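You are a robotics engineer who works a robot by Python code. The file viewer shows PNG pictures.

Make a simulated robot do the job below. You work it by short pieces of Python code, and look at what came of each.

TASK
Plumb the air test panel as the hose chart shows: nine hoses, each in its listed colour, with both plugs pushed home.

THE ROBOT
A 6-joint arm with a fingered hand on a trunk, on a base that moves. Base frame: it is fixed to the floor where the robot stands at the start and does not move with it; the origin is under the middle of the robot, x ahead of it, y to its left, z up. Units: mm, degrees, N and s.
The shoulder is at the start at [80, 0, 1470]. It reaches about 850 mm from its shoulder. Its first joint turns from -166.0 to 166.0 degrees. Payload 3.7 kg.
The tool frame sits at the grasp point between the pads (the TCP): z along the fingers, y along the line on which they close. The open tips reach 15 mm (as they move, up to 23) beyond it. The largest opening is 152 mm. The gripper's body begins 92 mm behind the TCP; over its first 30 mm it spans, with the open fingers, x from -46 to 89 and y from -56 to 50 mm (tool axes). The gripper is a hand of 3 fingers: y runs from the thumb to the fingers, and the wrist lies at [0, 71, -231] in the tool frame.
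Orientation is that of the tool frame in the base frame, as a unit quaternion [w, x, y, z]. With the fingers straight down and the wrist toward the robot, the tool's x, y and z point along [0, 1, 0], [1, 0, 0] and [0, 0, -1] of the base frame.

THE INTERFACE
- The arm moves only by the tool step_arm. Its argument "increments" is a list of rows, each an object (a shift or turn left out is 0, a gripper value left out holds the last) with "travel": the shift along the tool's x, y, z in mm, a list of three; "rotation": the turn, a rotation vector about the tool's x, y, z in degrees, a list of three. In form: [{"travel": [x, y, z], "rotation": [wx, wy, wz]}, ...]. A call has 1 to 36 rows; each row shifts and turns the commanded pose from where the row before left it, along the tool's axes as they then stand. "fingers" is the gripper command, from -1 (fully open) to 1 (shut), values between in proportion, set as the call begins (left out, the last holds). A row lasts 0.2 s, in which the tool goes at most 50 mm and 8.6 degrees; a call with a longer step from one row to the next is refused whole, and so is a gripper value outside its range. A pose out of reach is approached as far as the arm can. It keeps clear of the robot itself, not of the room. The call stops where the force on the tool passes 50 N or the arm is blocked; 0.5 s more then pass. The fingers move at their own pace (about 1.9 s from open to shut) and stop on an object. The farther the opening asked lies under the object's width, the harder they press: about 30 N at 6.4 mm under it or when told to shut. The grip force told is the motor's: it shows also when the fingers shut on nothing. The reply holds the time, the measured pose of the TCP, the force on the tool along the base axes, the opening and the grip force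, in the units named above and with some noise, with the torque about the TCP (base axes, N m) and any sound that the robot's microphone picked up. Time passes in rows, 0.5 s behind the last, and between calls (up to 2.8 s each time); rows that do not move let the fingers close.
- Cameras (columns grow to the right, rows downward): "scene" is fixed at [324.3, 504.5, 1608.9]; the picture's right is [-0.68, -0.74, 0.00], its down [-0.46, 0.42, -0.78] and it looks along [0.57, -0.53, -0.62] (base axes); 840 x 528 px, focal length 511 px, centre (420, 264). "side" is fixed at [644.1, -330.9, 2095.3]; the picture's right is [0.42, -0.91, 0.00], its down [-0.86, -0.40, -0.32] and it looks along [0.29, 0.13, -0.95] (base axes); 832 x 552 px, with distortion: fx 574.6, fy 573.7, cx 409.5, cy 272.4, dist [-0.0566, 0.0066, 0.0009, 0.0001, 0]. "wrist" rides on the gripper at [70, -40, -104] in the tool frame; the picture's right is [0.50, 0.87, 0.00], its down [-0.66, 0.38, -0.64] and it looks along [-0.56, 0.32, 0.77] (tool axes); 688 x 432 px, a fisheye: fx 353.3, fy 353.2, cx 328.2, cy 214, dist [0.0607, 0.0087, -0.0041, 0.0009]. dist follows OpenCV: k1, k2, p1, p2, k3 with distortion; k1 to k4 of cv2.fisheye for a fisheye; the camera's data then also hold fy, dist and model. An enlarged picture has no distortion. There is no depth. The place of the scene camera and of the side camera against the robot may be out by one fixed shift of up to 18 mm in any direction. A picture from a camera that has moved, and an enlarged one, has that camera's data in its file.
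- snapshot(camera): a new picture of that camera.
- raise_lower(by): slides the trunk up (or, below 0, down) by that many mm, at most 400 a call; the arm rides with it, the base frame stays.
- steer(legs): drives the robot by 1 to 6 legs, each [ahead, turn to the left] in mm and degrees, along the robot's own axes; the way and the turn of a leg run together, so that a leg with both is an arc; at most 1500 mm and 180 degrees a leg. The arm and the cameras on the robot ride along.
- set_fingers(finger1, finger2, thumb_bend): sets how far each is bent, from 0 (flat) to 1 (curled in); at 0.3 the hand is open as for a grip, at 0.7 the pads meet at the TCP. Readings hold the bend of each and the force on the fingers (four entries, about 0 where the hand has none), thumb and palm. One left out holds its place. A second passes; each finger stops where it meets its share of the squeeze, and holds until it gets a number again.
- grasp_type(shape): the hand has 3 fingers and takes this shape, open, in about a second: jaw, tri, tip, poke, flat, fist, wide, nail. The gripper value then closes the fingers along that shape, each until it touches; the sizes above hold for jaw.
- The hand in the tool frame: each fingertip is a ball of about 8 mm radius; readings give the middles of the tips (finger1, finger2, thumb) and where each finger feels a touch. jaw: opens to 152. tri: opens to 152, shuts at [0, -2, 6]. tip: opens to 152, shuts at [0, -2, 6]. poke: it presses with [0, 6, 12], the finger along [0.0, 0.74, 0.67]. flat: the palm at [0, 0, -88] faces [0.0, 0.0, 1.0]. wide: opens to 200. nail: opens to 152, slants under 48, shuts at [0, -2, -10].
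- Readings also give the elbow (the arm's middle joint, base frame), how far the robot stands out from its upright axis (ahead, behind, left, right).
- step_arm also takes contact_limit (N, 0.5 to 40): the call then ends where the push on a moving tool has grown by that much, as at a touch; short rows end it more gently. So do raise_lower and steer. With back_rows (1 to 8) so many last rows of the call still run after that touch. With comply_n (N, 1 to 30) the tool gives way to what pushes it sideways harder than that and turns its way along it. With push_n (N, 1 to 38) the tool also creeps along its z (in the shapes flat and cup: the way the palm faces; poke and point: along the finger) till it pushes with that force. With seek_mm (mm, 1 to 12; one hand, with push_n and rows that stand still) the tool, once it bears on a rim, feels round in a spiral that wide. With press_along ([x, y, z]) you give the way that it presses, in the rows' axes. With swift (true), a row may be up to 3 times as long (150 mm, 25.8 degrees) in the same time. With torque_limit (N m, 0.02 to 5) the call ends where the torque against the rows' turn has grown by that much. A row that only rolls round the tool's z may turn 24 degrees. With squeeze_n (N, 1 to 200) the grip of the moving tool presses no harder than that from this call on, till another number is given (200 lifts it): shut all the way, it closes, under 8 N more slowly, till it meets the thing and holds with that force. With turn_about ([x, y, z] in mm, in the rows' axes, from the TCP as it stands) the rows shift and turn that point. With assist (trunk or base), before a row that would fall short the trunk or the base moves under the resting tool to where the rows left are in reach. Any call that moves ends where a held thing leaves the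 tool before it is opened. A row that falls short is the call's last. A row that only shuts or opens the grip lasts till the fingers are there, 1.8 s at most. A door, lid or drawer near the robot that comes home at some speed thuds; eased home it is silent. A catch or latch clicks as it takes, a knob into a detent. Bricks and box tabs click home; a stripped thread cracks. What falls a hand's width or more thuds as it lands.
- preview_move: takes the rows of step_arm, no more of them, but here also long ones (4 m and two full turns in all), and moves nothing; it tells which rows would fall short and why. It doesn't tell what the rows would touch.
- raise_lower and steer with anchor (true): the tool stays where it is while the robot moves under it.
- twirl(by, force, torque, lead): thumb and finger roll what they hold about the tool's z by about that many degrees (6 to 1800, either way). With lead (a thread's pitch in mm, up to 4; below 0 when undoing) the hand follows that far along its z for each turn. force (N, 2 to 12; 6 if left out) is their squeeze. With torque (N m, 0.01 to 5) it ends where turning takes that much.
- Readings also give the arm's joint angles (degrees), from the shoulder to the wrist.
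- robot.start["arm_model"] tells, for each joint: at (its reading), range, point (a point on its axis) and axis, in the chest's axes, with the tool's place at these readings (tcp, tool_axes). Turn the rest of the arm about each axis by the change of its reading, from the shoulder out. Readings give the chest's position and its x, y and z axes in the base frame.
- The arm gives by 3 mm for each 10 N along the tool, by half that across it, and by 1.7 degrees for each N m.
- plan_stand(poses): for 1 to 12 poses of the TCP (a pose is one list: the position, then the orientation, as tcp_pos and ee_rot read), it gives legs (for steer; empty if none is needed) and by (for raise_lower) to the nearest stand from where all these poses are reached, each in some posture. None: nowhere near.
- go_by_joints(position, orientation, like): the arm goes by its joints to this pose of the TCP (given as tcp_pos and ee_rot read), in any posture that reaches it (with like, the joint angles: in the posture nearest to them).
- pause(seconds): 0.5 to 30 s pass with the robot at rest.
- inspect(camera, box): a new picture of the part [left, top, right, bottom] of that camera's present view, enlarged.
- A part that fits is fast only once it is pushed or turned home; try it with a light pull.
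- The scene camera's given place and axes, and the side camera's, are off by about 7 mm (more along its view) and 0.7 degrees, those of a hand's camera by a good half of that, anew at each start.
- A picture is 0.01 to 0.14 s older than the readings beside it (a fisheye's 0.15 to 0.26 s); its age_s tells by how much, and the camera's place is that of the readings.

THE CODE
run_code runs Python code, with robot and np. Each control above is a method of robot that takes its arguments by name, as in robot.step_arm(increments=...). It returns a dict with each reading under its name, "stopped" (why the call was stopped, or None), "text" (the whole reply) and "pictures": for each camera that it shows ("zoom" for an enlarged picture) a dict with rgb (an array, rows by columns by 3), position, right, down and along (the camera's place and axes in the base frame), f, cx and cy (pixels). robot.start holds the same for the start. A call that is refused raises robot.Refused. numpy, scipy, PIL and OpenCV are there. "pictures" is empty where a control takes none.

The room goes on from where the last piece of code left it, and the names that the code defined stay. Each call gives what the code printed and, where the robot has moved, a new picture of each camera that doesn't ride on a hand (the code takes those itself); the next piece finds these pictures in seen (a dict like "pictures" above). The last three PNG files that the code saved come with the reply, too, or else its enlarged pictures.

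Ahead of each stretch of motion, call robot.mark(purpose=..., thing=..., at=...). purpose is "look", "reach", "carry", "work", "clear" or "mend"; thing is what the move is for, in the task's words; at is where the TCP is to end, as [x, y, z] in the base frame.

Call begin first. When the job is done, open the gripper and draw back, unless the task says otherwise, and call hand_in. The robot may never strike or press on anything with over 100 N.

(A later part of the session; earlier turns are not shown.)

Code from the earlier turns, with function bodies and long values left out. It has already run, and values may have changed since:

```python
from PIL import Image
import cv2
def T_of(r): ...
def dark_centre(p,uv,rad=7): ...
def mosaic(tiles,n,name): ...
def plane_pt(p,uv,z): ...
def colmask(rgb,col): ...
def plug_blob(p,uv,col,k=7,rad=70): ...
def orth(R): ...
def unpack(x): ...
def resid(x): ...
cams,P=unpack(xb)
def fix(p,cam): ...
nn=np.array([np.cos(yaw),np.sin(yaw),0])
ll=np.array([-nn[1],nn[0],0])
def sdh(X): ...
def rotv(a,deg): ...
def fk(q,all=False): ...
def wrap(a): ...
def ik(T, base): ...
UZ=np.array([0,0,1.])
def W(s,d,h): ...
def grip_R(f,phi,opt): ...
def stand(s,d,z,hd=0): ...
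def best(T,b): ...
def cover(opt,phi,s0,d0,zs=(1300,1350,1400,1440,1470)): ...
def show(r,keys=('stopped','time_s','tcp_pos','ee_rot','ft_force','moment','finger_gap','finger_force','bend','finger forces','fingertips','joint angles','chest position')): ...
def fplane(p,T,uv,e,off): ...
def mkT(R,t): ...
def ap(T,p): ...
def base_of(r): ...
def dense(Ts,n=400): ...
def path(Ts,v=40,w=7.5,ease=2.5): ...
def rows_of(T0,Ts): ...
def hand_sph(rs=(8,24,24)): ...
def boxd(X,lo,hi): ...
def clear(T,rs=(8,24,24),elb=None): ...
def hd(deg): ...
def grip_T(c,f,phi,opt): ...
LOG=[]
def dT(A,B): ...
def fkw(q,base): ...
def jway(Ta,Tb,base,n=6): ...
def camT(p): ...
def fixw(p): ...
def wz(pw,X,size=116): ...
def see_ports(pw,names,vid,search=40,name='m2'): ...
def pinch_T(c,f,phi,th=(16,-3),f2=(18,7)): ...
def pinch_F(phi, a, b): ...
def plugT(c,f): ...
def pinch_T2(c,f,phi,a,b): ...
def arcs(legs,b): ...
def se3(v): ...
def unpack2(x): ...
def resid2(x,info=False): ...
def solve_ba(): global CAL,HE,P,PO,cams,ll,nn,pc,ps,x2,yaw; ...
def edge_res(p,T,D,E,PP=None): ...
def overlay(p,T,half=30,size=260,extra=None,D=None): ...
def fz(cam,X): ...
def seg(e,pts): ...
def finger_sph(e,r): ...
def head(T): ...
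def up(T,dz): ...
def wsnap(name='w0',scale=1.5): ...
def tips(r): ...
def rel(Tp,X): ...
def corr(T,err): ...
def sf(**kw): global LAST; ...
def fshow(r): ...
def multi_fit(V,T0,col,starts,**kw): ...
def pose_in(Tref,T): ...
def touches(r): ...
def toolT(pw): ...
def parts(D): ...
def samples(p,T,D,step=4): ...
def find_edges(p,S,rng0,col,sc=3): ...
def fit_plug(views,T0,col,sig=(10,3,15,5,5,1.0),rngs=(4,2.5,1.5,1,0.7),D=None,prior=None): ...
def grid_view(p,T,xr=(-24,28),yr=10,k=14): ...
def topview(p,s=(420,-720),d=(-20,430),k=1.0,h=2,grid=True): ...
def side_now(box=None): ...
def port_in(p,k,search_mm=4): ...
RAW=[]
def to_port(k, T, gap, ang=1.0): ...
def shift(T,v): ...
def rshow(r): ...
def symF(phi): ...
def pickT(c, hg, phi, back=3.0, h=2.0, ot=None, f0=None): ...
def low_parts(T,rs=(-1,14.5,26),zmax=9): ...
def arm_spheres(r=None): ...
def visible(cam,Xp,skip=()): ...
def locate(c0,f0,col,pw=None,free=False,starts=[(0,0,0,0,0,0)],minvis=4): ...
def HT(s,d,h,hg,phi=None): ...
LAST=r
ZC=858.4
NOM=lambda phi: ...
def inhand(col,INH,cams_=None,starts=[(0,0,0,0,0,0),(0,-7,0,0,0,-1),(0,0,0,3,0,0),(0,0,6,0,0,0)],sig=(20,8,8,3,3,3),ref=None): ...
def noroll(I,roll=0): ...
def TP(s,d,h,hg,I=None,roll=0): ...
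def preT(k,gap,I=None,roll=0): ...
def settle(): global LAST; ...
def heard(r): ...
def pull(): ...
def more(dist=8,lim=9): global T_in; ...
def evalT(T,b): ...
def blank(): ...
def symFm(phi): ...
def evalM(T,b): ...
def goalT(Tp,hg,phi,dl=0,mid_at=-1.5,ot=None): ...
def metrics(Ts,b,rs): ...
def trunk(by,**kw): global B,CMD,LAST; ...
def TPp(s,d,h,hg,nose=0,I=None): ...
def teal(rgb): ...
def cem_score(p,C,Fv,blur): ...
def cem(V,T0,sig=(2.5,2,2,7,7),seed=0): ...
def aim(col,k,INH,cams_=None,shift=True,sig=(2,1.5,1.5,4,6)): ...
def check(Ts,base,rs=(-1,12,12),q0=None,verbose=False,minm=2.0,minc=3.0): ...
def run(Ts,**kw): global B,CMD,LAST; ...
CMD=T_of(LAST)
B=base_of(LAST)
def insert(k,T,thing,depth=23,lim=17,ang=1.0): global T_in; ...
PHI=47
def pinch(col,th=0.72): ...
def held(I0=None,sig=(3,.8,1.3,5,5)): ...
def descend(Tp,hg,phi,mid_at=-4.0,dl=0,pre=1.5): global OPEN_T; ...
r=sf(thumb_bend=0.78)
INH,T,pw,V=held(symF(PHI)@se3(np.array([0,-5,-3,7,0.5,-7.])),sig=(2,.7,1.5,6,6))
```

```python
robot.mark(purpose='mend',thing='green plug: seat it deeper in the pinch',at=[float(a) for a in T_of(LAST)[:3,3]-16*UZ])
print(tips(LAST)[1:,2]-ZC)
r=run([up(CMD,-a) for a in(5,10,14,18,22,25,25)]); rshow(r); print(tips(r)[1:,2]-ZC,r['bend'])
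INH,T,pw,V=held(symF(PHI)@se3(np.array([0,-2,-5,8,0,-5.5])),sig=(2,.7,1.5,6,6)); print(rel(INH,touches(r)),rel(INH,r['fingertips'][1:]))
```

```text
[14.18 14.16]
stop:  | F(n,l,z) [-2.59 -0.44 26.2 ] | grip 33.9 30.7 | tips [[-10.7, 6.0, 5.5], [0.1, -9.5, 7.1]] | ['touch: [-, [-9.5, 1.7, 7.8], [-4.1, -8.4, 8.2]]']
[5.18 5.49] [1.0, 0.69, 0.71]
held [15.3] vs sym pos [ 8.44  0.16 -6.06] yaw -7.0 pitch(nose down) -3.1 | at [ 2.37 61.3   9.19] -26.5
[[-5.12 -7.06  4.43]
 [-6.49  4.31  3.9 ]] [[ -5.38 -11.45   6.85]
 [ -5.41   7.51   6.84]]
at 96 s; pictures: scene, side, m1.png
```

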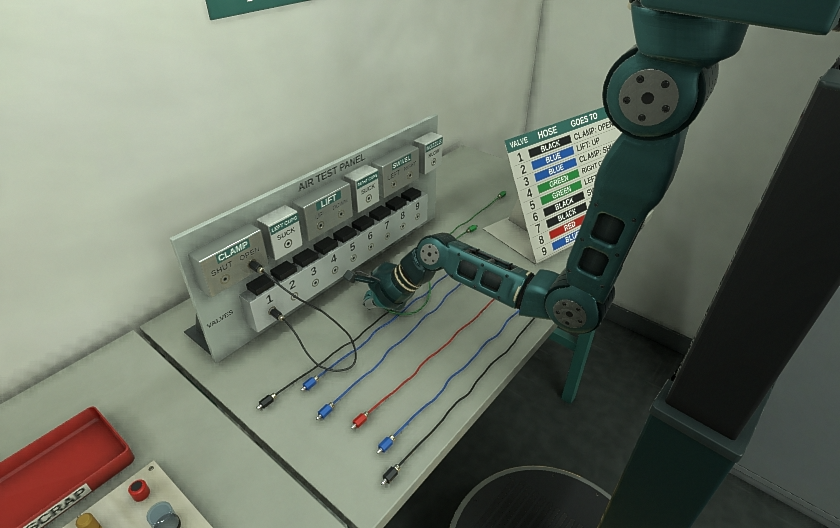

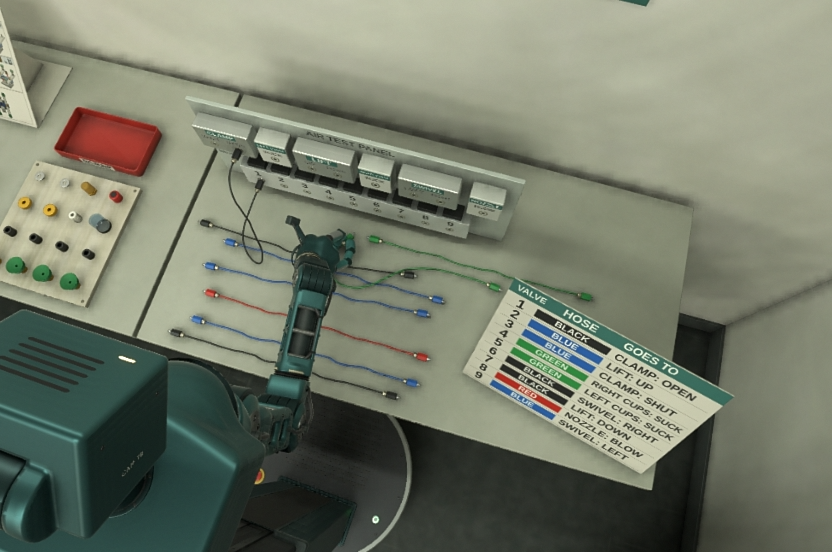

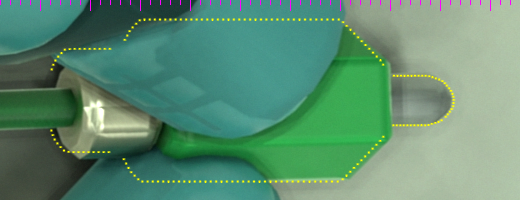

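```python
r=run([up(CMD,a) for a in(6,12,15)]); rshow(r)
r=sf(finger2=0.615,thumb_bend=0.685); rshow(r); print(r['bend'])
r=run([up(CMD,a) for a in(3,6,6)]); rshow(r); print(r['bend'],tips(r)[1:,2]-ZC)
pw=wsnap(None)
Tp,t=locate(T[:3,3],hd(-24),'g',pw=pw,starts=[(0,0,y,0,a,0) for y in(-12,0,12) for a in(-4,0,4)],minvis=-2); mosaic(t,3,'m1')
Tp=plugT(Tp[:3,3],hd(head(Tp))); print(rel(Tp,tips(r))[1:])
```

```text
stop:  | F(n,l,z) [0.89 0.58 2.6 ] | grip 19.1 19.2 | tips [[-10.7, 6.0, 5.5], [0.1, -9.5, 7.1]] | ['touch: [-, [-10.1, 1.4, 9.7], [-3.8, -8.3, 11.4]]']
stop:  | F(n,l,z) [-1.03 -0.16  3.9 ] | grip 3.4 0.1 | tips [[-20.8, 11.4, 6.5], [0.6, -13.0, 3.5]] | ['mean force: [-0.11, -0.21, 1.93]', 'touch: [-, [-22.4, 7.7, 16.5], -]']
[1.0, 0.62, 0.67]
stop:  | F(n,l,z) [-0.23  0.54  0.2 ] | grip 0.1 0.0 | tips [[-23.4, 13.5, 5.9], [0.6, -13.0, 3.5]] | []
[1.0, 0.6, 0.67] [ 3.01 10.24]
plug at [ 1.11 56.3   6.5 ] heading -14.9 roll,pitch [7.79 0.18] ['side'] [76, 91] [0.15, 0.06]
[[-17.34 -22.86   6.61]
 [-11.16  11.69  13.84]]
at 99 s; pictures: scene, side, m1.png
```

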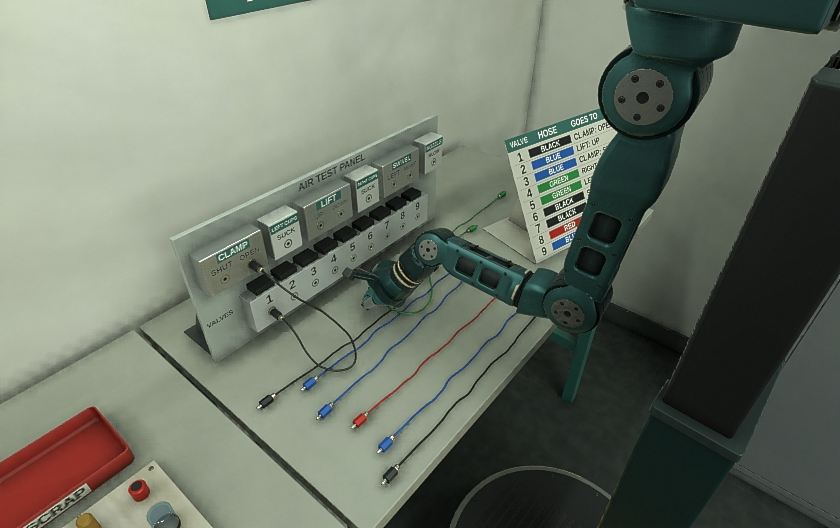

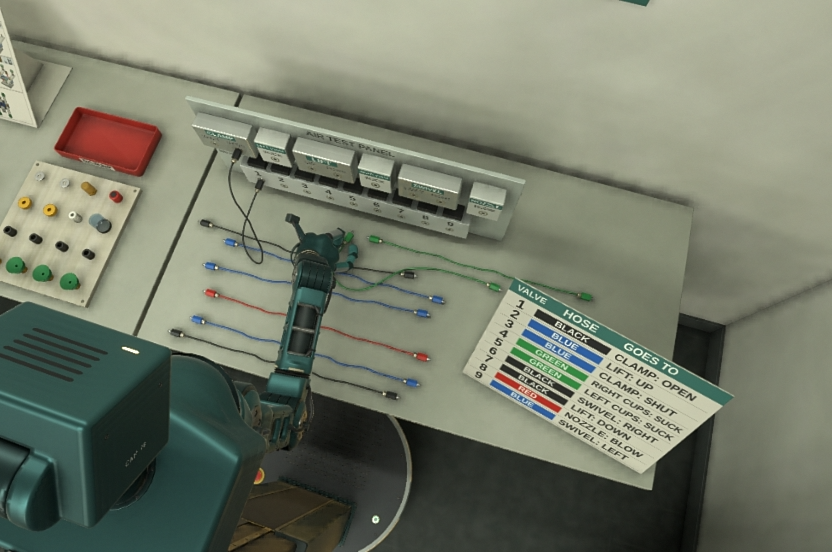

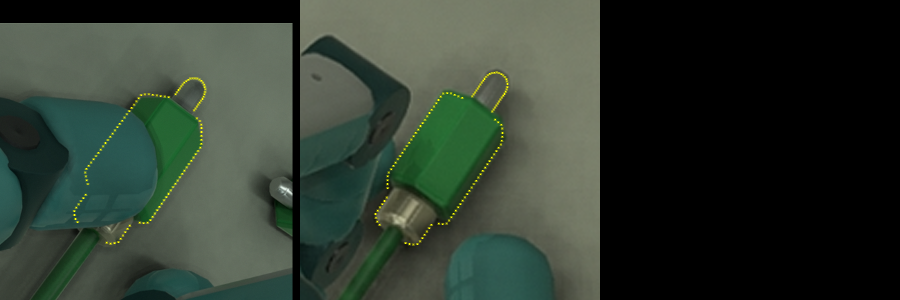

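```python
def goalY(Tp,skew,phi,mid_at=-3.5,th_lat=16.5,ot=None):
    ot=np.array(LAST['fingertips'][1:]) if ot is None else ot
    R=plugT(np.zeros(3),hd(head(Tp)+skew))[:3,:3]@pinch_F(phi,ot[1],ot[0])[:3,:3].T
    f=hd(head(Tp)); l=np.cross(UZ,f); t=ot@R.T
    pos=Tp[:3,3]-l*(t[1]@l-th_lat)-f*((t@f).mean()-mid_at); pos[2]=ZC-t[:,2].min()
    return mkT(R,pos)
def descendY(Tp,skew,phi,mid_at=-3.5,th_lat=16.5,pre=1.5):
    err=T_of(LAST)[:3,3]-CMD[:3,3]; Tg=corr(goalY(Tp,skew,phi,mid_at,th_lat),err); h=CMD[2,3]-Tg[2,3]
    Ts=path([CMD,up(Tg,min(10,max(7,h)))],v=10,w=6,ease=1)+[up(Tg,3.5),up(Tg,0),up(Tg,-pre)]
    assert check(Ts,B,(-1,26,13))
    r=run(Ts); rshow(r); t=rel(Tp,tips(r))[1:]; print('tips at plug',t.round(1).tolist()); return t
def GF(): t=np.array(LAST['fingertips']); return pinch_F(PHI,t[2],t[1])
def noroll(I,roll=0):
    f=I[:3,0]; l0=GF()[:3,1]; u=np.cross(f,l0); u/=np.linalg.norm(u); return mkT(np.array([f,np.cross(u,f),u]).T,I[:3,3])@se3(np.array([-roll,0,0,0,0,0.]))
def held(I0=None,sig=(3,.6,1.6,6,6),cams_=()):
    pw=wsnap(None); Tt=toolT(pw); I0=GF()@mkT(np.eye(3),[4,0,-4.5]) if I0 is None else noroll(I0); c=(Tt@I0)[:3,3]
    V=[fixw(wz(pw,c,130))]+[fz(k,c) for k in cams_]; R_=[cem(V,Tt@I0,sig,seed=s_) for s_ in(0,1)]; T,sc=max(R_,key=lambda a:sum(a[1])); I=np.linalg.inv(Tt)@T
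    t=rel(I,LAST['fingertips'][1:])
    print('held',sc,pose_in(GF(),I)[:-9],'| tips',t.round(1).tolist(),'dist',round(np.linalg.norm(t[0]-t[1]),1),'| at',sdh(T[:3,3]),round(head(T),1)); mosaic([grid_view(p,T,k=10) for p in V],3,'m1'); return I,T,pw,V
PHI=48
t=descendY(Tp,0,PHI)
r=sf(finger2=0.78); rshow(r); print(r['bend'],tips(r)[1:,2]-ZC); INH,T,pw,V=held()
```

```text
OK rows 7 margin (43.7, 3, [-11.0, 2.0, 96.0, 17.0, -71.0, 59.0]) jump 2.8 {'table': (0.7, 'th', 6)}
stop:  | F(n,l,z) [0.54 0.23 0.4 ] | grip 0.4 0.1 | tips [[-21.4, 13.6, 5.3], [0.5, -11.4, 1.1]] | ['touch: [-, [-23.1, 8.0, 14.6], -]']
tips at plug [[-3.7, -18.0, 5.1], [-5.3, 15.4, 6.2]]
stop:  | F(n,l,z) [0.72 0.81 1.  ] | grip 3.6 3.5 | tips [[-16.5, 10.1, 7.3], [-0.3, -10.3, 1.2]] | ['mean force: [-0.04, -0.23, 0.8]', 'touch: [-, [-16.0, 4.0, 9.7], [-4.5, -6.8, 6.6]]']
[1.0, 0.63, 0.67] [1.15 2.84]
held [21.1] pos [ 4.13  0.13 -4.76] yaw -5.8 pitch(nose down) 0.9  | tips [[-2.8, -13.9, 4.7], [-5.5, 12.8, 4.7]] dist 26.8 | at [ 2.67 54.75  9.87] -11.6
at 102 s; pictures: scene, side, m1.png
```

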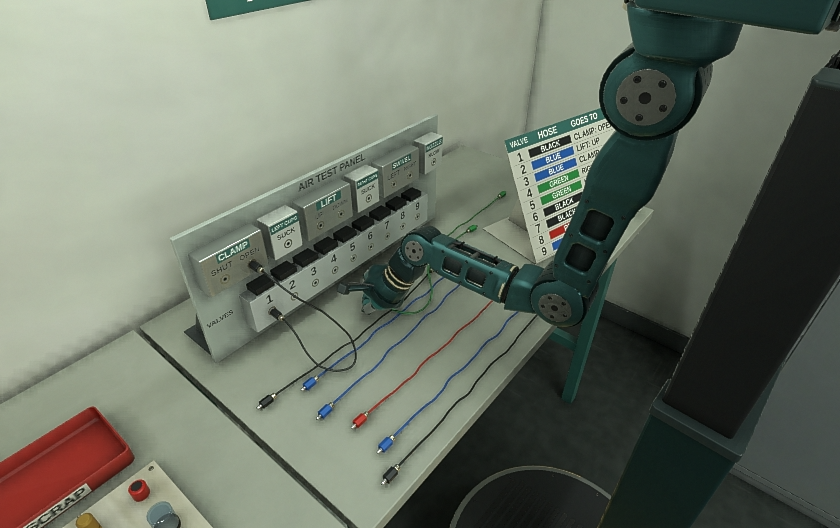

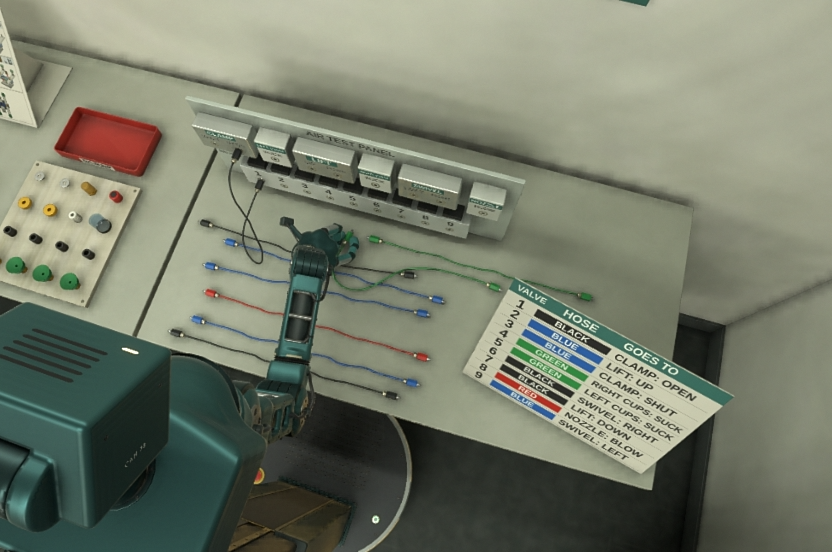

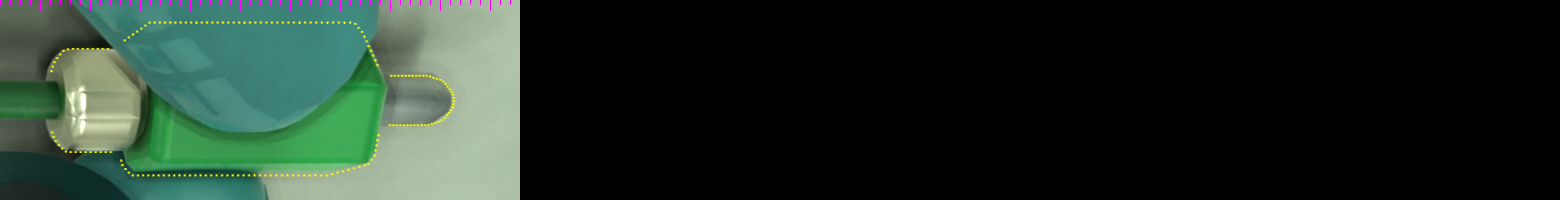

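```python
r=robot.pause(seconds=1.0); LAST=r; rshow(r); print(r['bend'],tips(r)[1:,2]-ZC); INH,T,pw,V=held(INH)
```

```text
stop:  | F(n,l,z) [0.41 0.75 0.1 ] | grip 3.0 3.5 | tips [[-17.2, 9.2, 7.1], [0.0, -8.6, -0.8]] | ['mean force: [0.26, 0.26, 0.66]', 'touch: [-, [-15.8, 3.8, 8.9], [-5.3, -7.4, 7.3]]']
[1.0, 0.63, 0.67] [0.23 5.02]
held [21.1] pos [ 4.62 -0.29 -5.28] yaw -7.7 pitch(nose down) 1.7  | tips [[-3.0, -13.2, 5.1], [-6.5, 12.5, 5.1]] dist 26.0 | at [ 2.57 54.88 10.11] -13.6
at 103 s; pictures: scene, side, m1.png
```

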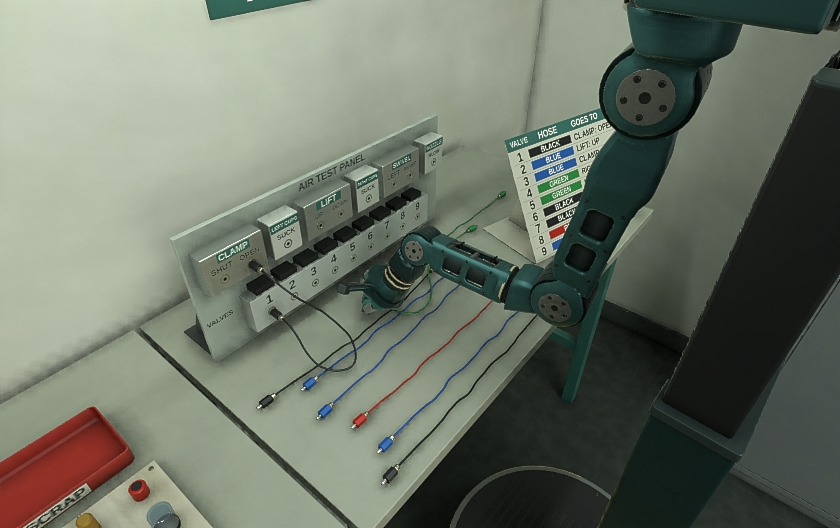

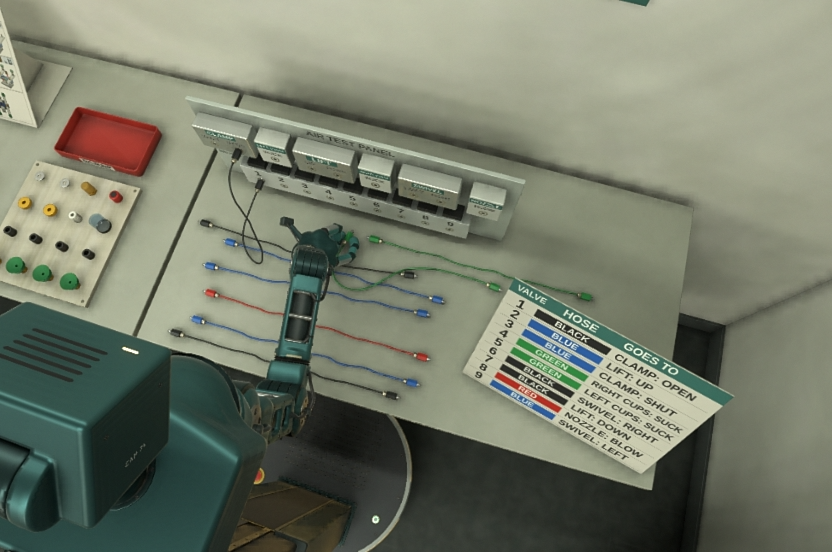

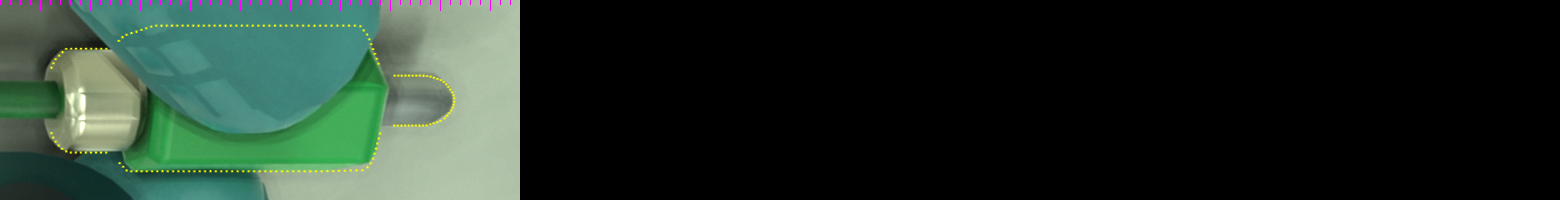

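```python
r=sf(finger2=0.85); rshow(r); print(r['bend'],tips(r)[1:,2]-ZC); INH,T,pw,V=held(INH); Vy=V
```

```text
stop:  | F(n,l,z) [-0.04 -1.    1.4 ] | grip 7.3 8.4 | tips [[-15.0, 8.2, 6.0], [-0.3, -10.9, 0.0]] | ['mean force: [-0.09, -0.16, 0.88]', 'touch: [-, [-12.9, 3.0, 7.4], [-5.0, -8.4, 7.3]]']
[1.0, 0.65, 0.67] [1.79 3.31]
held [20.7] pos [ 5.52 -1.09 -6.78] yaw -5.4 pitch(nose down) -1.3  | tips [[-4.3, -11.8, 6.8], [-6.6, 12.9, 7.0]] dist 24.8 | at [ 2.97 54.06  8.21] -10.2
at 104 s; pictures: scene, side, m1.png
```

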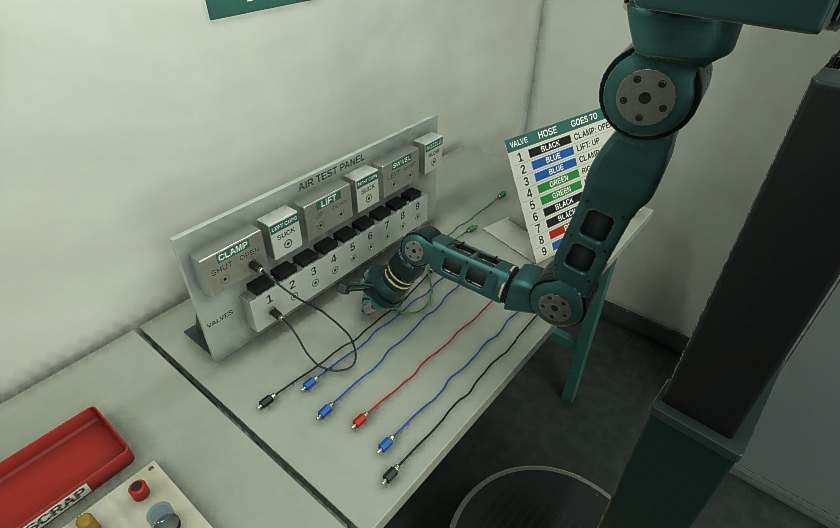

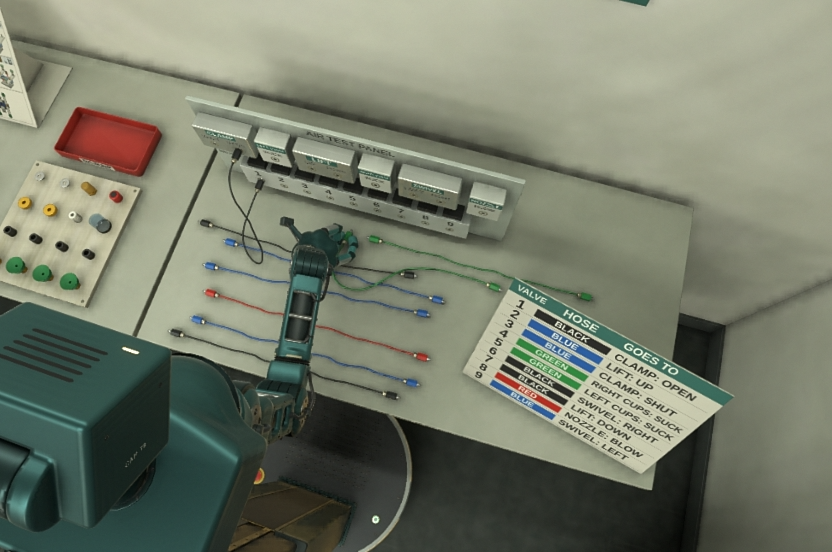

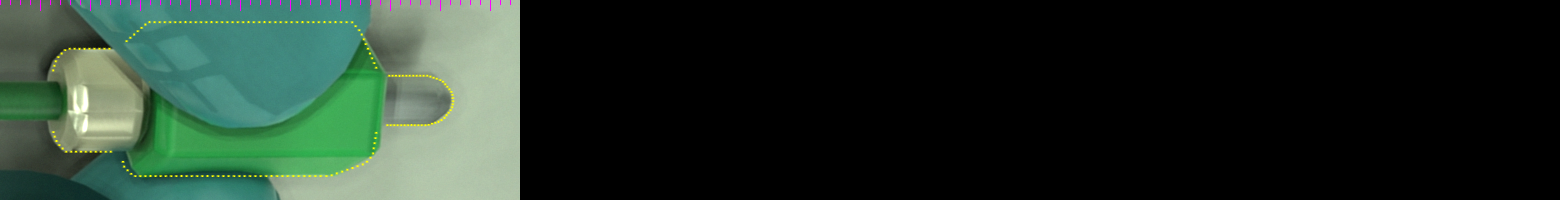

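```python
for i in range(2):
    r=sf(finger2=0.85); rshow(r); print(r['bend'],tips(r)[1:,2]-ZC)
INH,T,pw,V=held(INH,cams_=('side',))
```

```text
stop:  | F(n,l,z) [ 0.   -1.41  0.6 ] | grip 10.1 10.8 | tips [[-13.2, 6.9, 4.9], [0.1, -12.6, 0.7]] | ['mean force: [0.0, -0.47, 1.63]', 'touch: [-, [-11.8, 1.7, 6.9], [-4.8, -10.1, 6.3]]']
[1.0, 0.67, 0.66] [3.87 3.25]
stop:  | F(n,l,z) [ 0.51 -0.68  1.8 ] | grip 11.2 11.3 | tips [[-12.7, 6.5, 5.0], [0.1, -13.1, 1.7]] | ['mean force: [0.65, -1.0, 3.18]', 'touch: [-, [-11.1, 1.7, 5.8], [-4.8, -9.9, 6.6]]']
[1.0, 0.68, 0.66] [4.06 2.52]
held [19.1, 21.5] pos [ 4.76 -0.65 -6.26] yaw -3.5 pitch(nose down) -0.9 | tips [[-4.0, -11.4, 6.3], [-5.4, 12.2, 6.3]] dist 23.6 | at [ 4.5  54.15  8.86] -9.6
at 106 s; pictures: scene, side, m1.png
```

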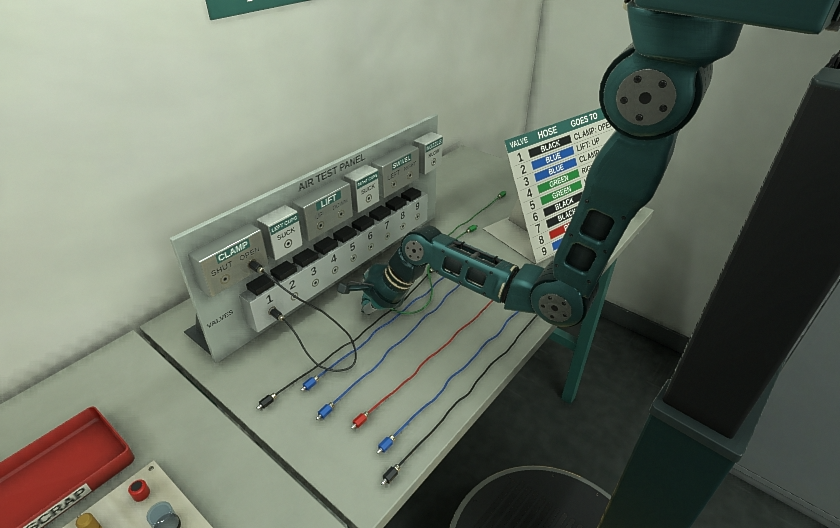

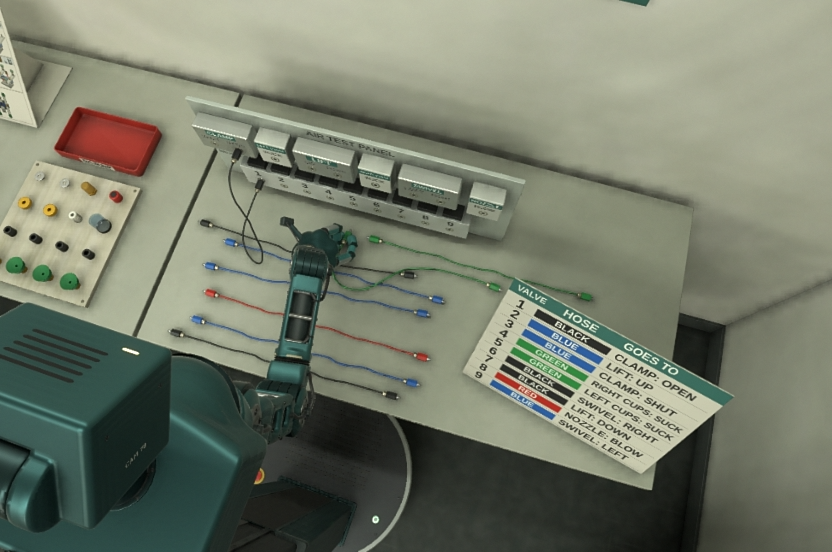

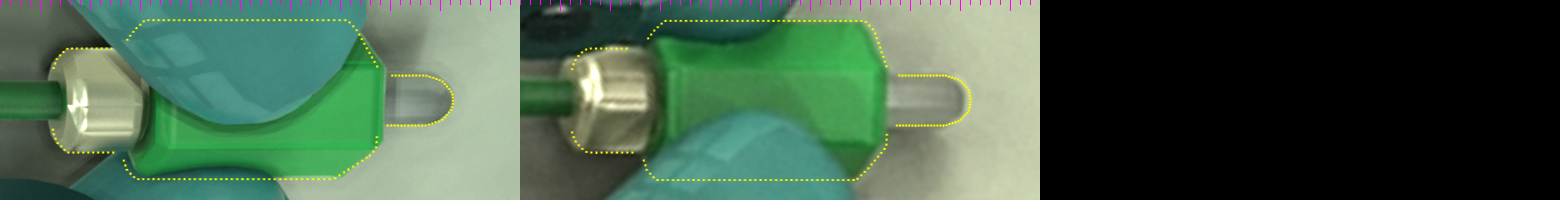

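```python
r=run([up(CMD,-2),up(CMD,-3.5)]); rshow(r)
r=sf(thumb_bend=0.78); rshow(r); print(r['bend'],tips(r)[1:,2]-ZC)
INH,T,pw,V=held(INH,cams_=('side',))
```

```text
stop:  | F(n,l,z) [ 0.02 -2.02  9.5 ] | grip 15.3 14.3 | tips [[-12.7, 6.5, 5.0], [-0.3, -13.2, 1.1]] | ['touch: [-, [-10.8, 2.6, 5.9], [-4.8, -10.3, 5.4]]']
stop:  | F(n,l,z) [0.01 0.1  8.8 ] | grip 20.9 20.9 | tips [[-14.3, 9.0, 6.4], [0.3, -8.2, 2.9]] | ['mean force: [0.04, -0.53, 8.85]', 'touch: [-, [-12.7, 3.7, 7.2], [-5.5, -5.4, 7.1]]']
[1.0, 0.65, 0.69] [2.54 3.36]
held [19.3, 11.6] pos [ 1.75  2.46 -3.6 ] yaw -7.7 pitch(nose down) 0.1  | tips [[0.1, -14.0, 3.6], [-2.9, 8.6, 3.6]] dist 22.8 | at [ 6.16 57.5  10.86] -17.9
at 107 s; pictures: scene, side, m1.png
```

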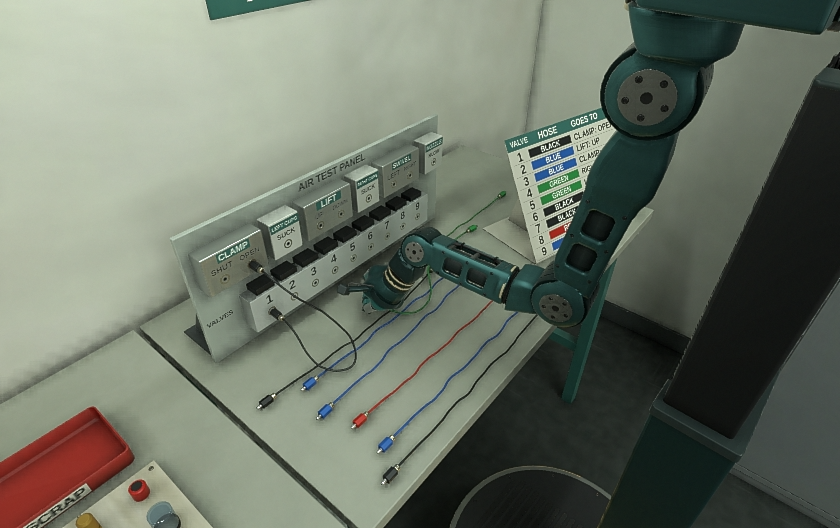

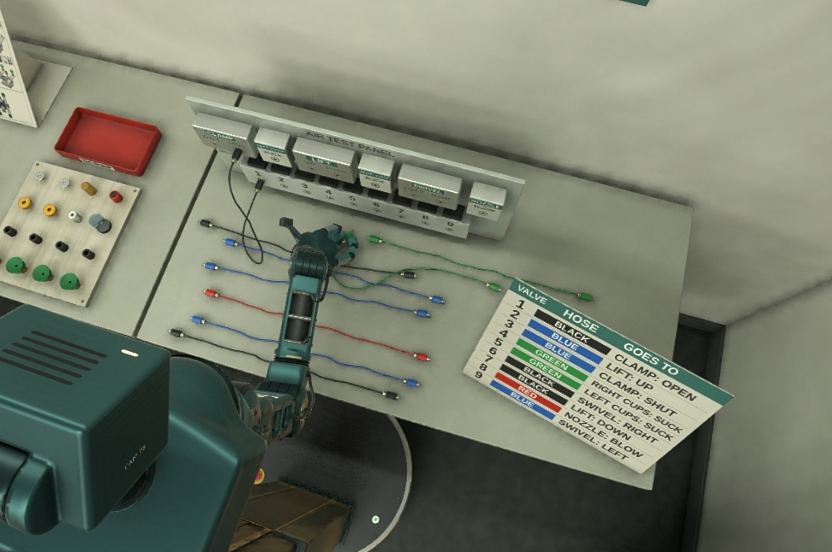

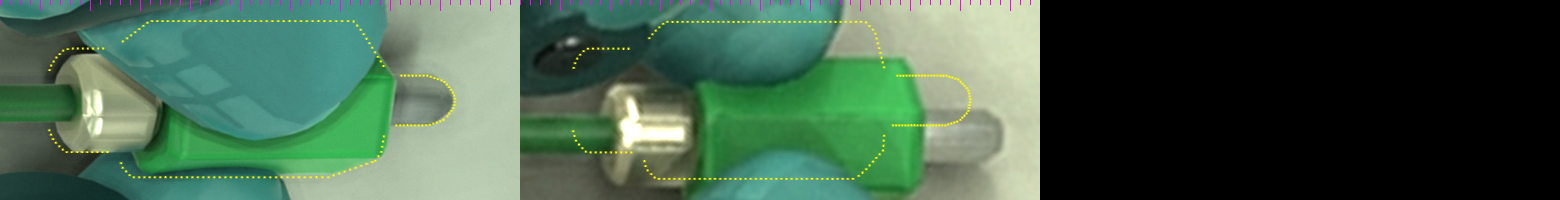

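```python
INH,T,pw,V=held(None,cams_=('side',))
robot.mark(purpose='carry',thing='green hose, first plug to valve 5',at=[float(a) for a in preT('5',8)[:3,3]])
way=[CMD,up(CMD,22),TP(0,46,66,-4),preT('5',9)]
Ts=path(way,v=22,w=6,ease=2); assert check(Ts,B,(-1,16,9)); print(clear(preT('5',-9),(-1,16,9)))
r=run(Ts); r=settle(); rshow(r)
def aim(col,k,INH,cams_=None,shift=True,sig=(2,.8,1.5,4,6)):
    pw=wsnap(None); Tt=toolT(pw); I0=noroll(INH); G_=GF(); I0[:3,3]-=G_[:3,1]*((I0[:3,3]-G_[:3,3])@G_[:3,1])*.7; T0=Tt@I0; mid=(T0[:3,3]+P[k])/2
    if cams_ is None: cams_=[c for c in('side','scene') if visible(c,ap(T0,[19,0,0]),skip=('f2',))>-4]
    raw=wz(pw,mid,150); V=[fixw(raw)]+[fz(c,mid) for c in cams_]; RAW[:]=[raw]
    for p in V:
        try:
            c,c0,sc=port_in(p,k,2.5); e=(c-c0)/sc; print(' port off',e,end=';')
            if shift and np.linalg.norm(e)<2.2: p['cx']+=c[0]-c0[0]; p['cy']+=c[1]-c0[1]
        except Exception as ex: print(' port not found',end=';')
    Tk=plugT(P[k],nn); print(cams_); R_=[]
    for seed in(0,1):
        T,sc=cem(V,T0,sig,seed); R_.append((sum(sc),T)); print('  ',sc,'to port:',pose_in(Tk,T)[:-9],'TIP',rel(Tk,ap(T,[21,0,0])))
    T=max(R_,key=lambda a:a[0])[1]; I=np.linalg.inv(Tt)@T; print(' in pinch',pose_in(G_,I)[:-9])
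    mosaic([grid_view(p,T,xr=(-22,38),yr=10,k=10) for p in V],2,'m1')
    return I,T,pw,V
INH1,T,pw,V=aim('g','5',INH)
```

```text
held [21.3, 16.3] pos [ 3.9  -0.65 -6.13] yaw -7.6 pitch(nose down) 0.6  | tips [[-2.5, -11.2, 6.1], [-5.5, 11.4, 6.1]] dist 22.8 | at [ 2.8  55.87  8.27] -17.7
OK rows 7 margin (25.2, 6, [-3.0, 7.0, 102.0, 24.0, -90.0, 39.0]) jump 6.2 {'table': (3.5, 'th', 0)}
{'manif': (7.0, 'f2'), 'solen': (19.1, 'f1'), 'upper': (37.6, 'f1'), 'plate': (46.0, 'f2'), 'table': (68.0, 'th'), 'chart': (281.1, 'wrist')}
stop:  | F(n,l,z) [-0.2   0.03 -0.2 ] | grip 15.1 16.8 | tips [[-14.3, 9.0, 6.4], [0.3, -8.2, 2.9]] | ['mean force: [-0.33, 0.25, -0.07]', 'touch: [-, [-12.1, 3.6, 7.5], [-5.8, -5.9, 7.4]]']
 port off [0.01 0.36]; port off [-0.01  0.1 ];['side']
   [14.1, 21.2] to port: pos [-25.79  -1.74  -2.12] yaw -0.8 pitch(nose down) -5.4  TIP [-4.89 -2.03 -0.13]
   [14.9, 21.2] to port: pos [-25.6   -1.69  -2.39] yaw -0.6 pitch(nose down) -4.8  TIP [-4.67 -1.9  -0.63]
 in pinch pos [ 5.02 -1.76 -8.08] yaw -7.7 pitch(nose down) -3.3
at 109 s; pictures: scene, side, m1.png
```

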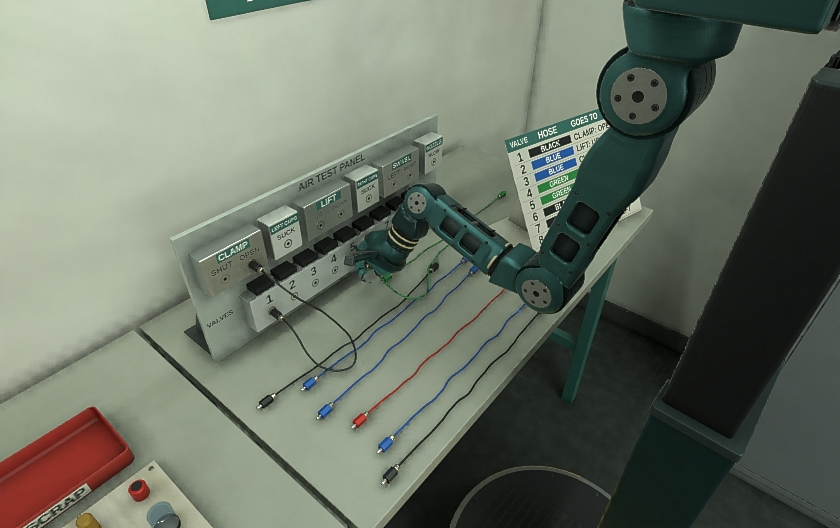

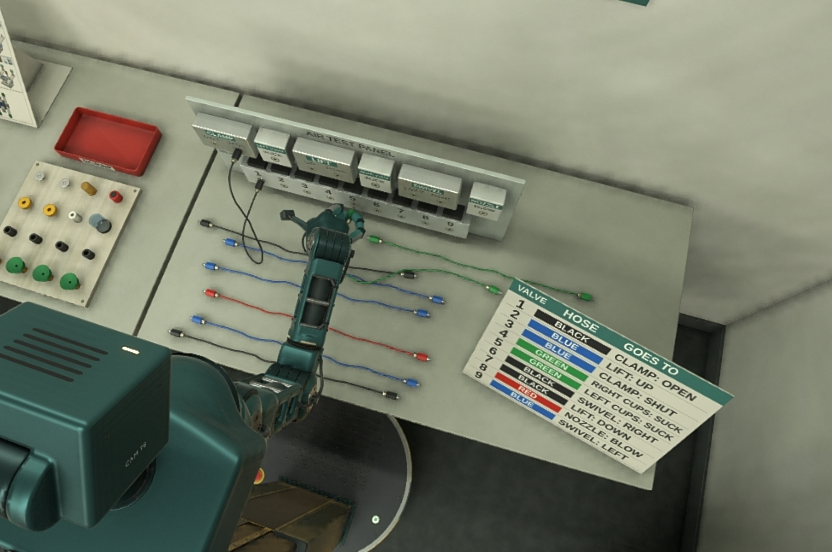

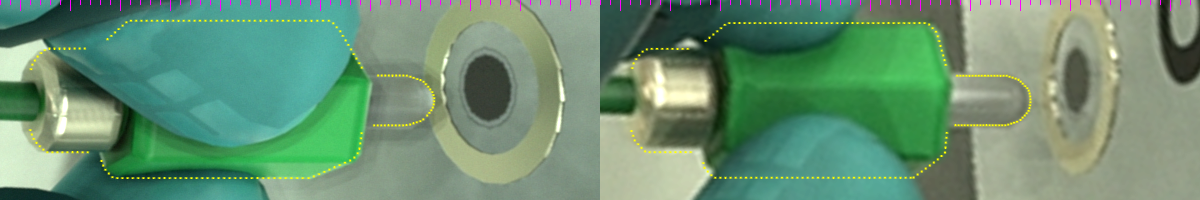

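```python
INH1,T,pw,V=aim('g','5',INH1)
Image.fromarray(cv2.resize(pw['rgb'],None,fx=1.5,fy=1.5,interpolation=cv2.INTER_CUBIC)).save('w0.png')
p=side_now(); Image.fromarray(p['rgb']).save('s0.png')
```

```text
port off [0.02 0.36]; port off [0.  0.1];['side']
   [14.5, 17.5] to port: pos [-24.34  -1.36  -3.37] yaw -0.1 pitch(nose down) -4.1 TIP [-3.39 -1.41 -1.87]
   [14.5, 17.5] to port: pos [-24.33  -1.39  -3.4 ] yaw -0.1 pitch(nose down) -4.1 TIP [-3.38 -1.42 -1.88]
 in pinch pos [ 6.28 -1.59 -9.09] yaw -7.3 pitch(nose down) -2.6
at 109 s; pictures: m1.png, w0.png, s0.png
```

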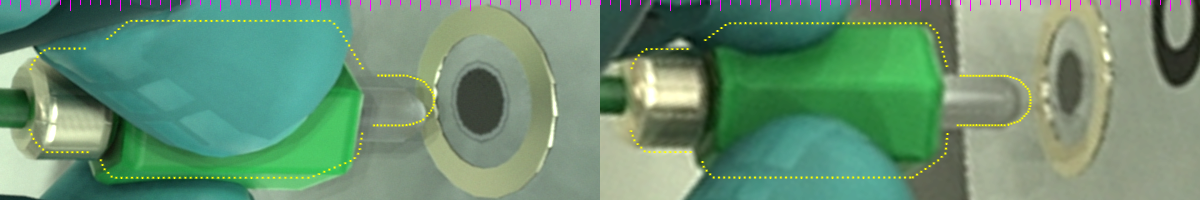

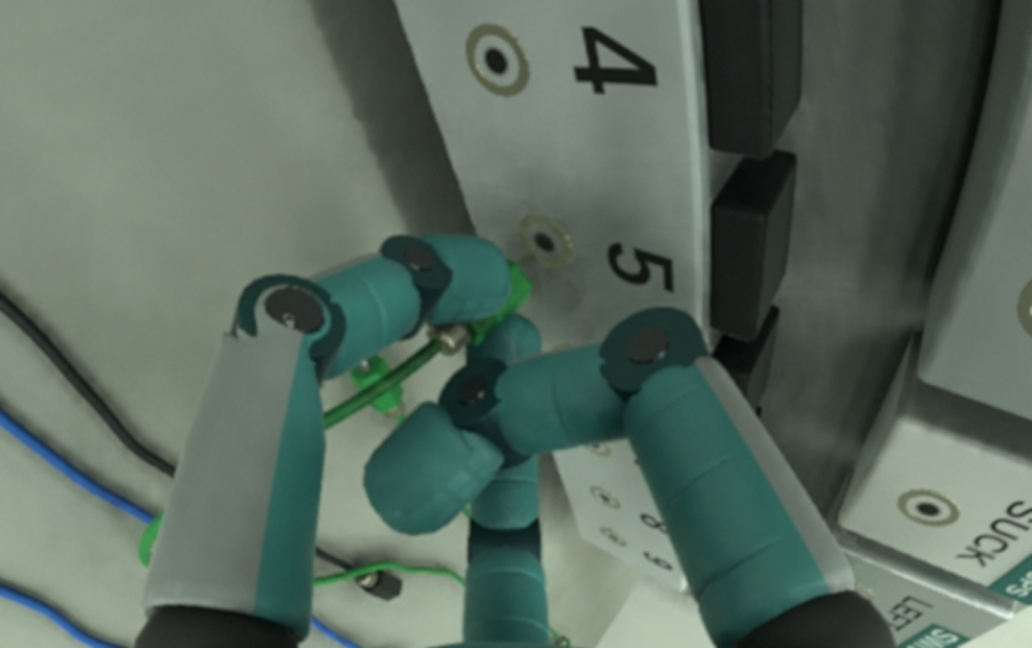

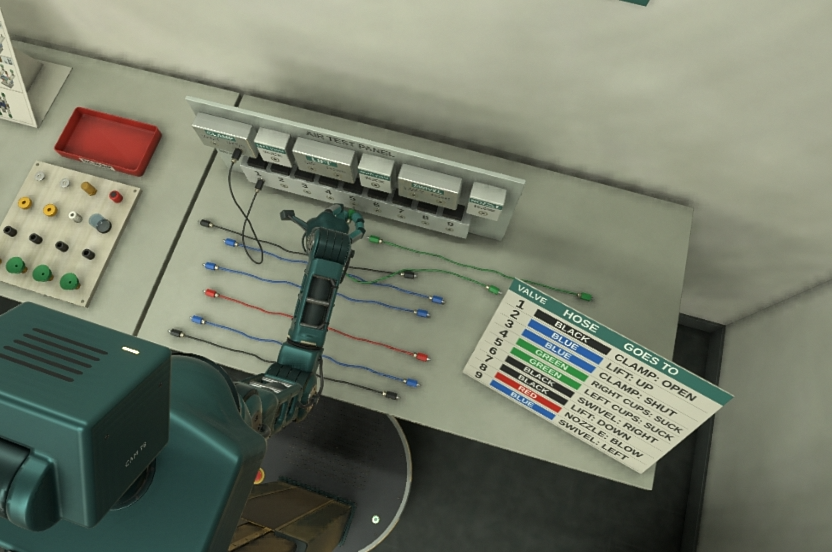

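```python
def gv_ray(p,T,x,y):
    f=T[:3,0]; v=p['position']-T[:3,3]; s=np.cross(v,f); s/=np.linalg.norm(s)
    X=T[:3,3]+x*f+y*s; d=X-p['position']; return p['position'],d/np.linalg.norm(d)
def tri2(rays):
    A=sum(np.eye(3)-np.outer(d,d) for o,d in rays); b=sum((np.eye(3)-np.outer(d,d))@o for o,d in rays); X=np.linalg.solve(A,b)
    return X,[round(float(np.linalg.norm(np.cross(X-o,d))),2) for o,d in rays]
Tk=plugT(P['5'],nn)
X,e=tri2([gv_ray(V[0],T,21,-1.4),gv_ray(V[1],T,21,0)]); print(rel(Tk,X),e)
X,e=tri2([gv_ray(V[0],T,26.1,-.2),gv_ray(V[1],T,24.9,1.7)]); print('hole',rel(Tk,X),e)
for p in V: print((rel(Tk,p['position'])/np.linalg.norm(rel(Tk,p['position']))).round(2))
for i,r in enumerate(LOG):
    f=np.array(r['ft_force'])
    if abs(f@nn)>3 or heard(r): print(i,r['time_s'],sdh(np.array(r['tcp_pos'])),'F',np.array([f@nn,f@ll,f[2]]).round(1),r['finger forces'][1],r['finger forces'][4],heard(r),(r['stopped'] or '')[:40])
```

```text
[-4.06 -1.78 -0.29] [0.01, 0.01]
hole [ 0.01 -0.03  0.11] [0.09, 0.09]
[-0.59  0.58  0.56]
[-0.38 -0.21  0.9 ]
8 30.1 [222.76  10.25  89.2 ] F [-11.5   1.1   1.1] 19.9 22.8 ['heard: snap'] 
9 31.4 [222.07  11.06  90.7 ] F [ 8.   1.4 -2.2] 19.5 21.0 [] 
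17 49.5 [237.77  19.24 215.1 ] F [-10.    0.5  -1.1] 20.2 20.0 [] 
18 50.7 [236.86  14.93 215.5 ] F [-15.1  -0.6   0.3] 20.5 19.4 ['heard: snap'] 
19 51.8 [237.38  15.76 215.6 ] F [ 4.2  1.  -1.3] 20.3 22.0 [] 
29 73.3 [ 0.68  8.8  87.8 ] F [-3.2  1.8  1.5] 15.2 17.8 [] stopped in row 12: the force on the tool
at 109 s; pictures: none, as the robot has not moved
```

```python
Tt_=T.copy(); X,_=tri2([gv_ray(V[0],T,21,-1.4),gv_ray(V[1],T,21,0)]); Tt_[:3,3]+=X-ap(T,[21,0,0])
INH=np.linalg.inv(toolT(pw))@Tt_
robot.mark(purpose='work',thing='push the green plug home in valve 5',at=[float(a) for a in (T_of(LAST)[:3,3]+13*nn)])
Tg=to_port('5',Tt_,1,1.0)
Ts=path([CMD,to_port('5',Tt_,2.5,1.0)],v=3.5,w=2.5,ease=0)+[shift(Tg,nn*a) for a in (0,2,4,5.5)]
assert check(Ts,B,(-1,12,12))
Tb=T_of(LAST)
r=run(Ts,contact_limit=6); rshow(r)
I,T,pw,V=aim('g','5',INH,shift=False)
```

```text
OK rows 6 margin (19.9, 1, [-3.0, 10.0, 101.0, 24.0, -95.0, 42.0]) jump 2.6 {'manif': (15.1, 'f2', 5), 'solen': (24.1, 'f1', 5)}
stop:  | F(n,l,z) [-2.55 -0.15 -0.5 ] | grip 14.4 17.5 | tips [[-14.3, 7.3, 6.3], [0.3, -8.2, 2.9]] | ['touch: [-, [-13.2, 4.5, 6.7], [-4.3, -6.1, 9.3]]']
 port off [ 0.79 -0.63]; port off [0.19 1.07];['side']
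   [17.8, 15.3] to port: pos [-20.02   0.83   0.95] yaw 4.1 pitch(nose down) -4.8 TIP [0.86 2.32 2.7 ]
   [17.8, 15.2] to port: pos [-19.98   0.82   0.96] yaw 4.0 pitch(nose down) -4.6 TIP [0.9  2.28 2.64]
 in pinch pos [ 4.32 -1.68 -6.92] yaw -1.3 pitch(nose down) -7.2
at 111 s; pictures: scene, side, m1.png
```

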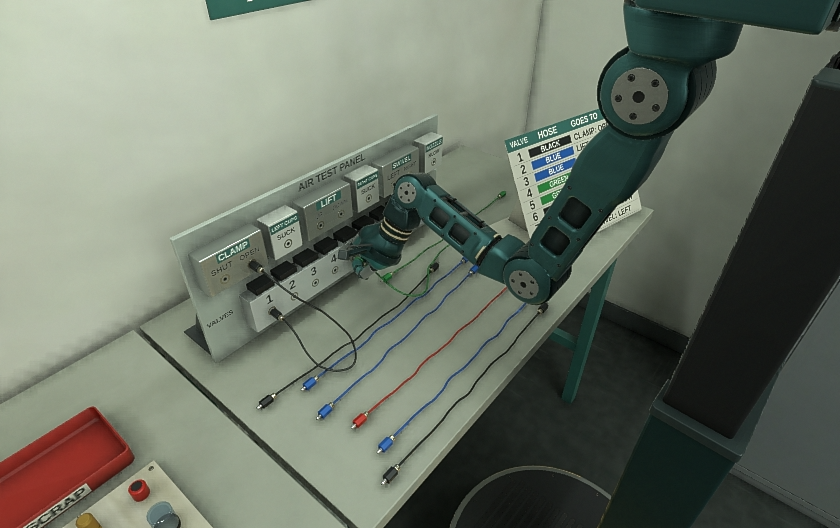

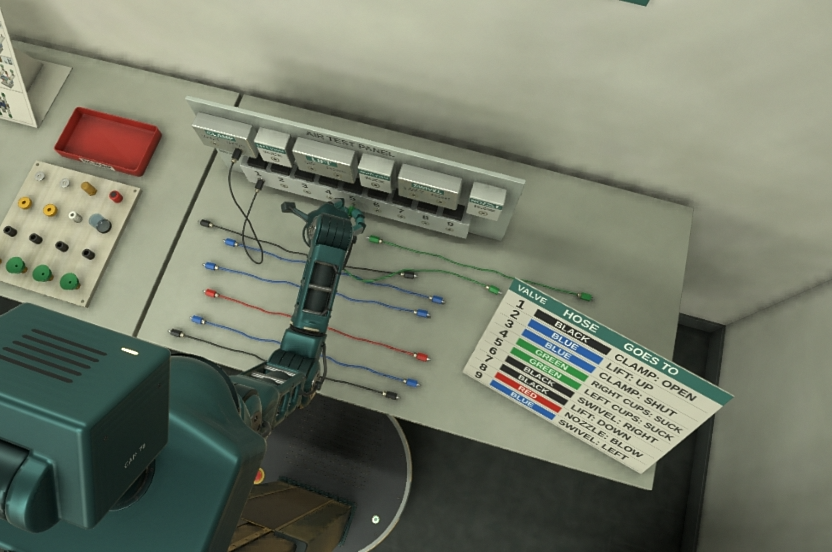

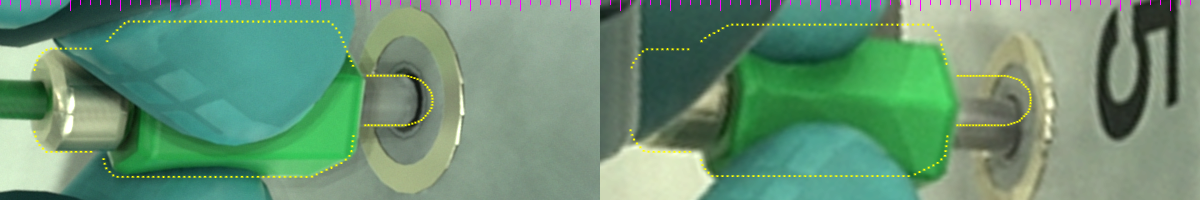

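```python
print(LAST['bend'])
r=sf(thumb_bend=0.78); rshow(r); print(r['bend'])
I,T,pw,V=aim('g','5',INH,shift=False)
```

```text
[1.0, 0.66, 0.69]
stop:  | F(n,l,z) [-1.09  2.28 -2.5 ] | grip 17.0 21.3 | tips [[-14.8, 9.0, 6.4], [0.3, -7.2, 4.2]] | ['mean force: [-2.87, 0.98, -0.74]', 'touch: [-, [-13.2, 3.7, 8.1], [-4.6, -5.3, 10.3]]']
[1.0, 0.65, 0.7]
 port off [0.52 0.63]; port off [0.32 1.17];['side']
   [16.1, 19.0] to port: pos [-19.94  -0.08   1.27] yaw -0.9 pitch(nose down) -0.9  TIP [ 1.05 -0.41  1.58]
   [16.0, 18.9] to port: pos [-19.93  -0.14   1.2 ] yaw -0.7 pitch(nose down) -1.0  TIP [ 1.06 -0.41  1.57]
 in pinch pos [ 4.38 -0.81 -7.68] yaw -4.4 pitch(nose down) -3.3
at 112 s; pictures: scene, side, m1.png
```

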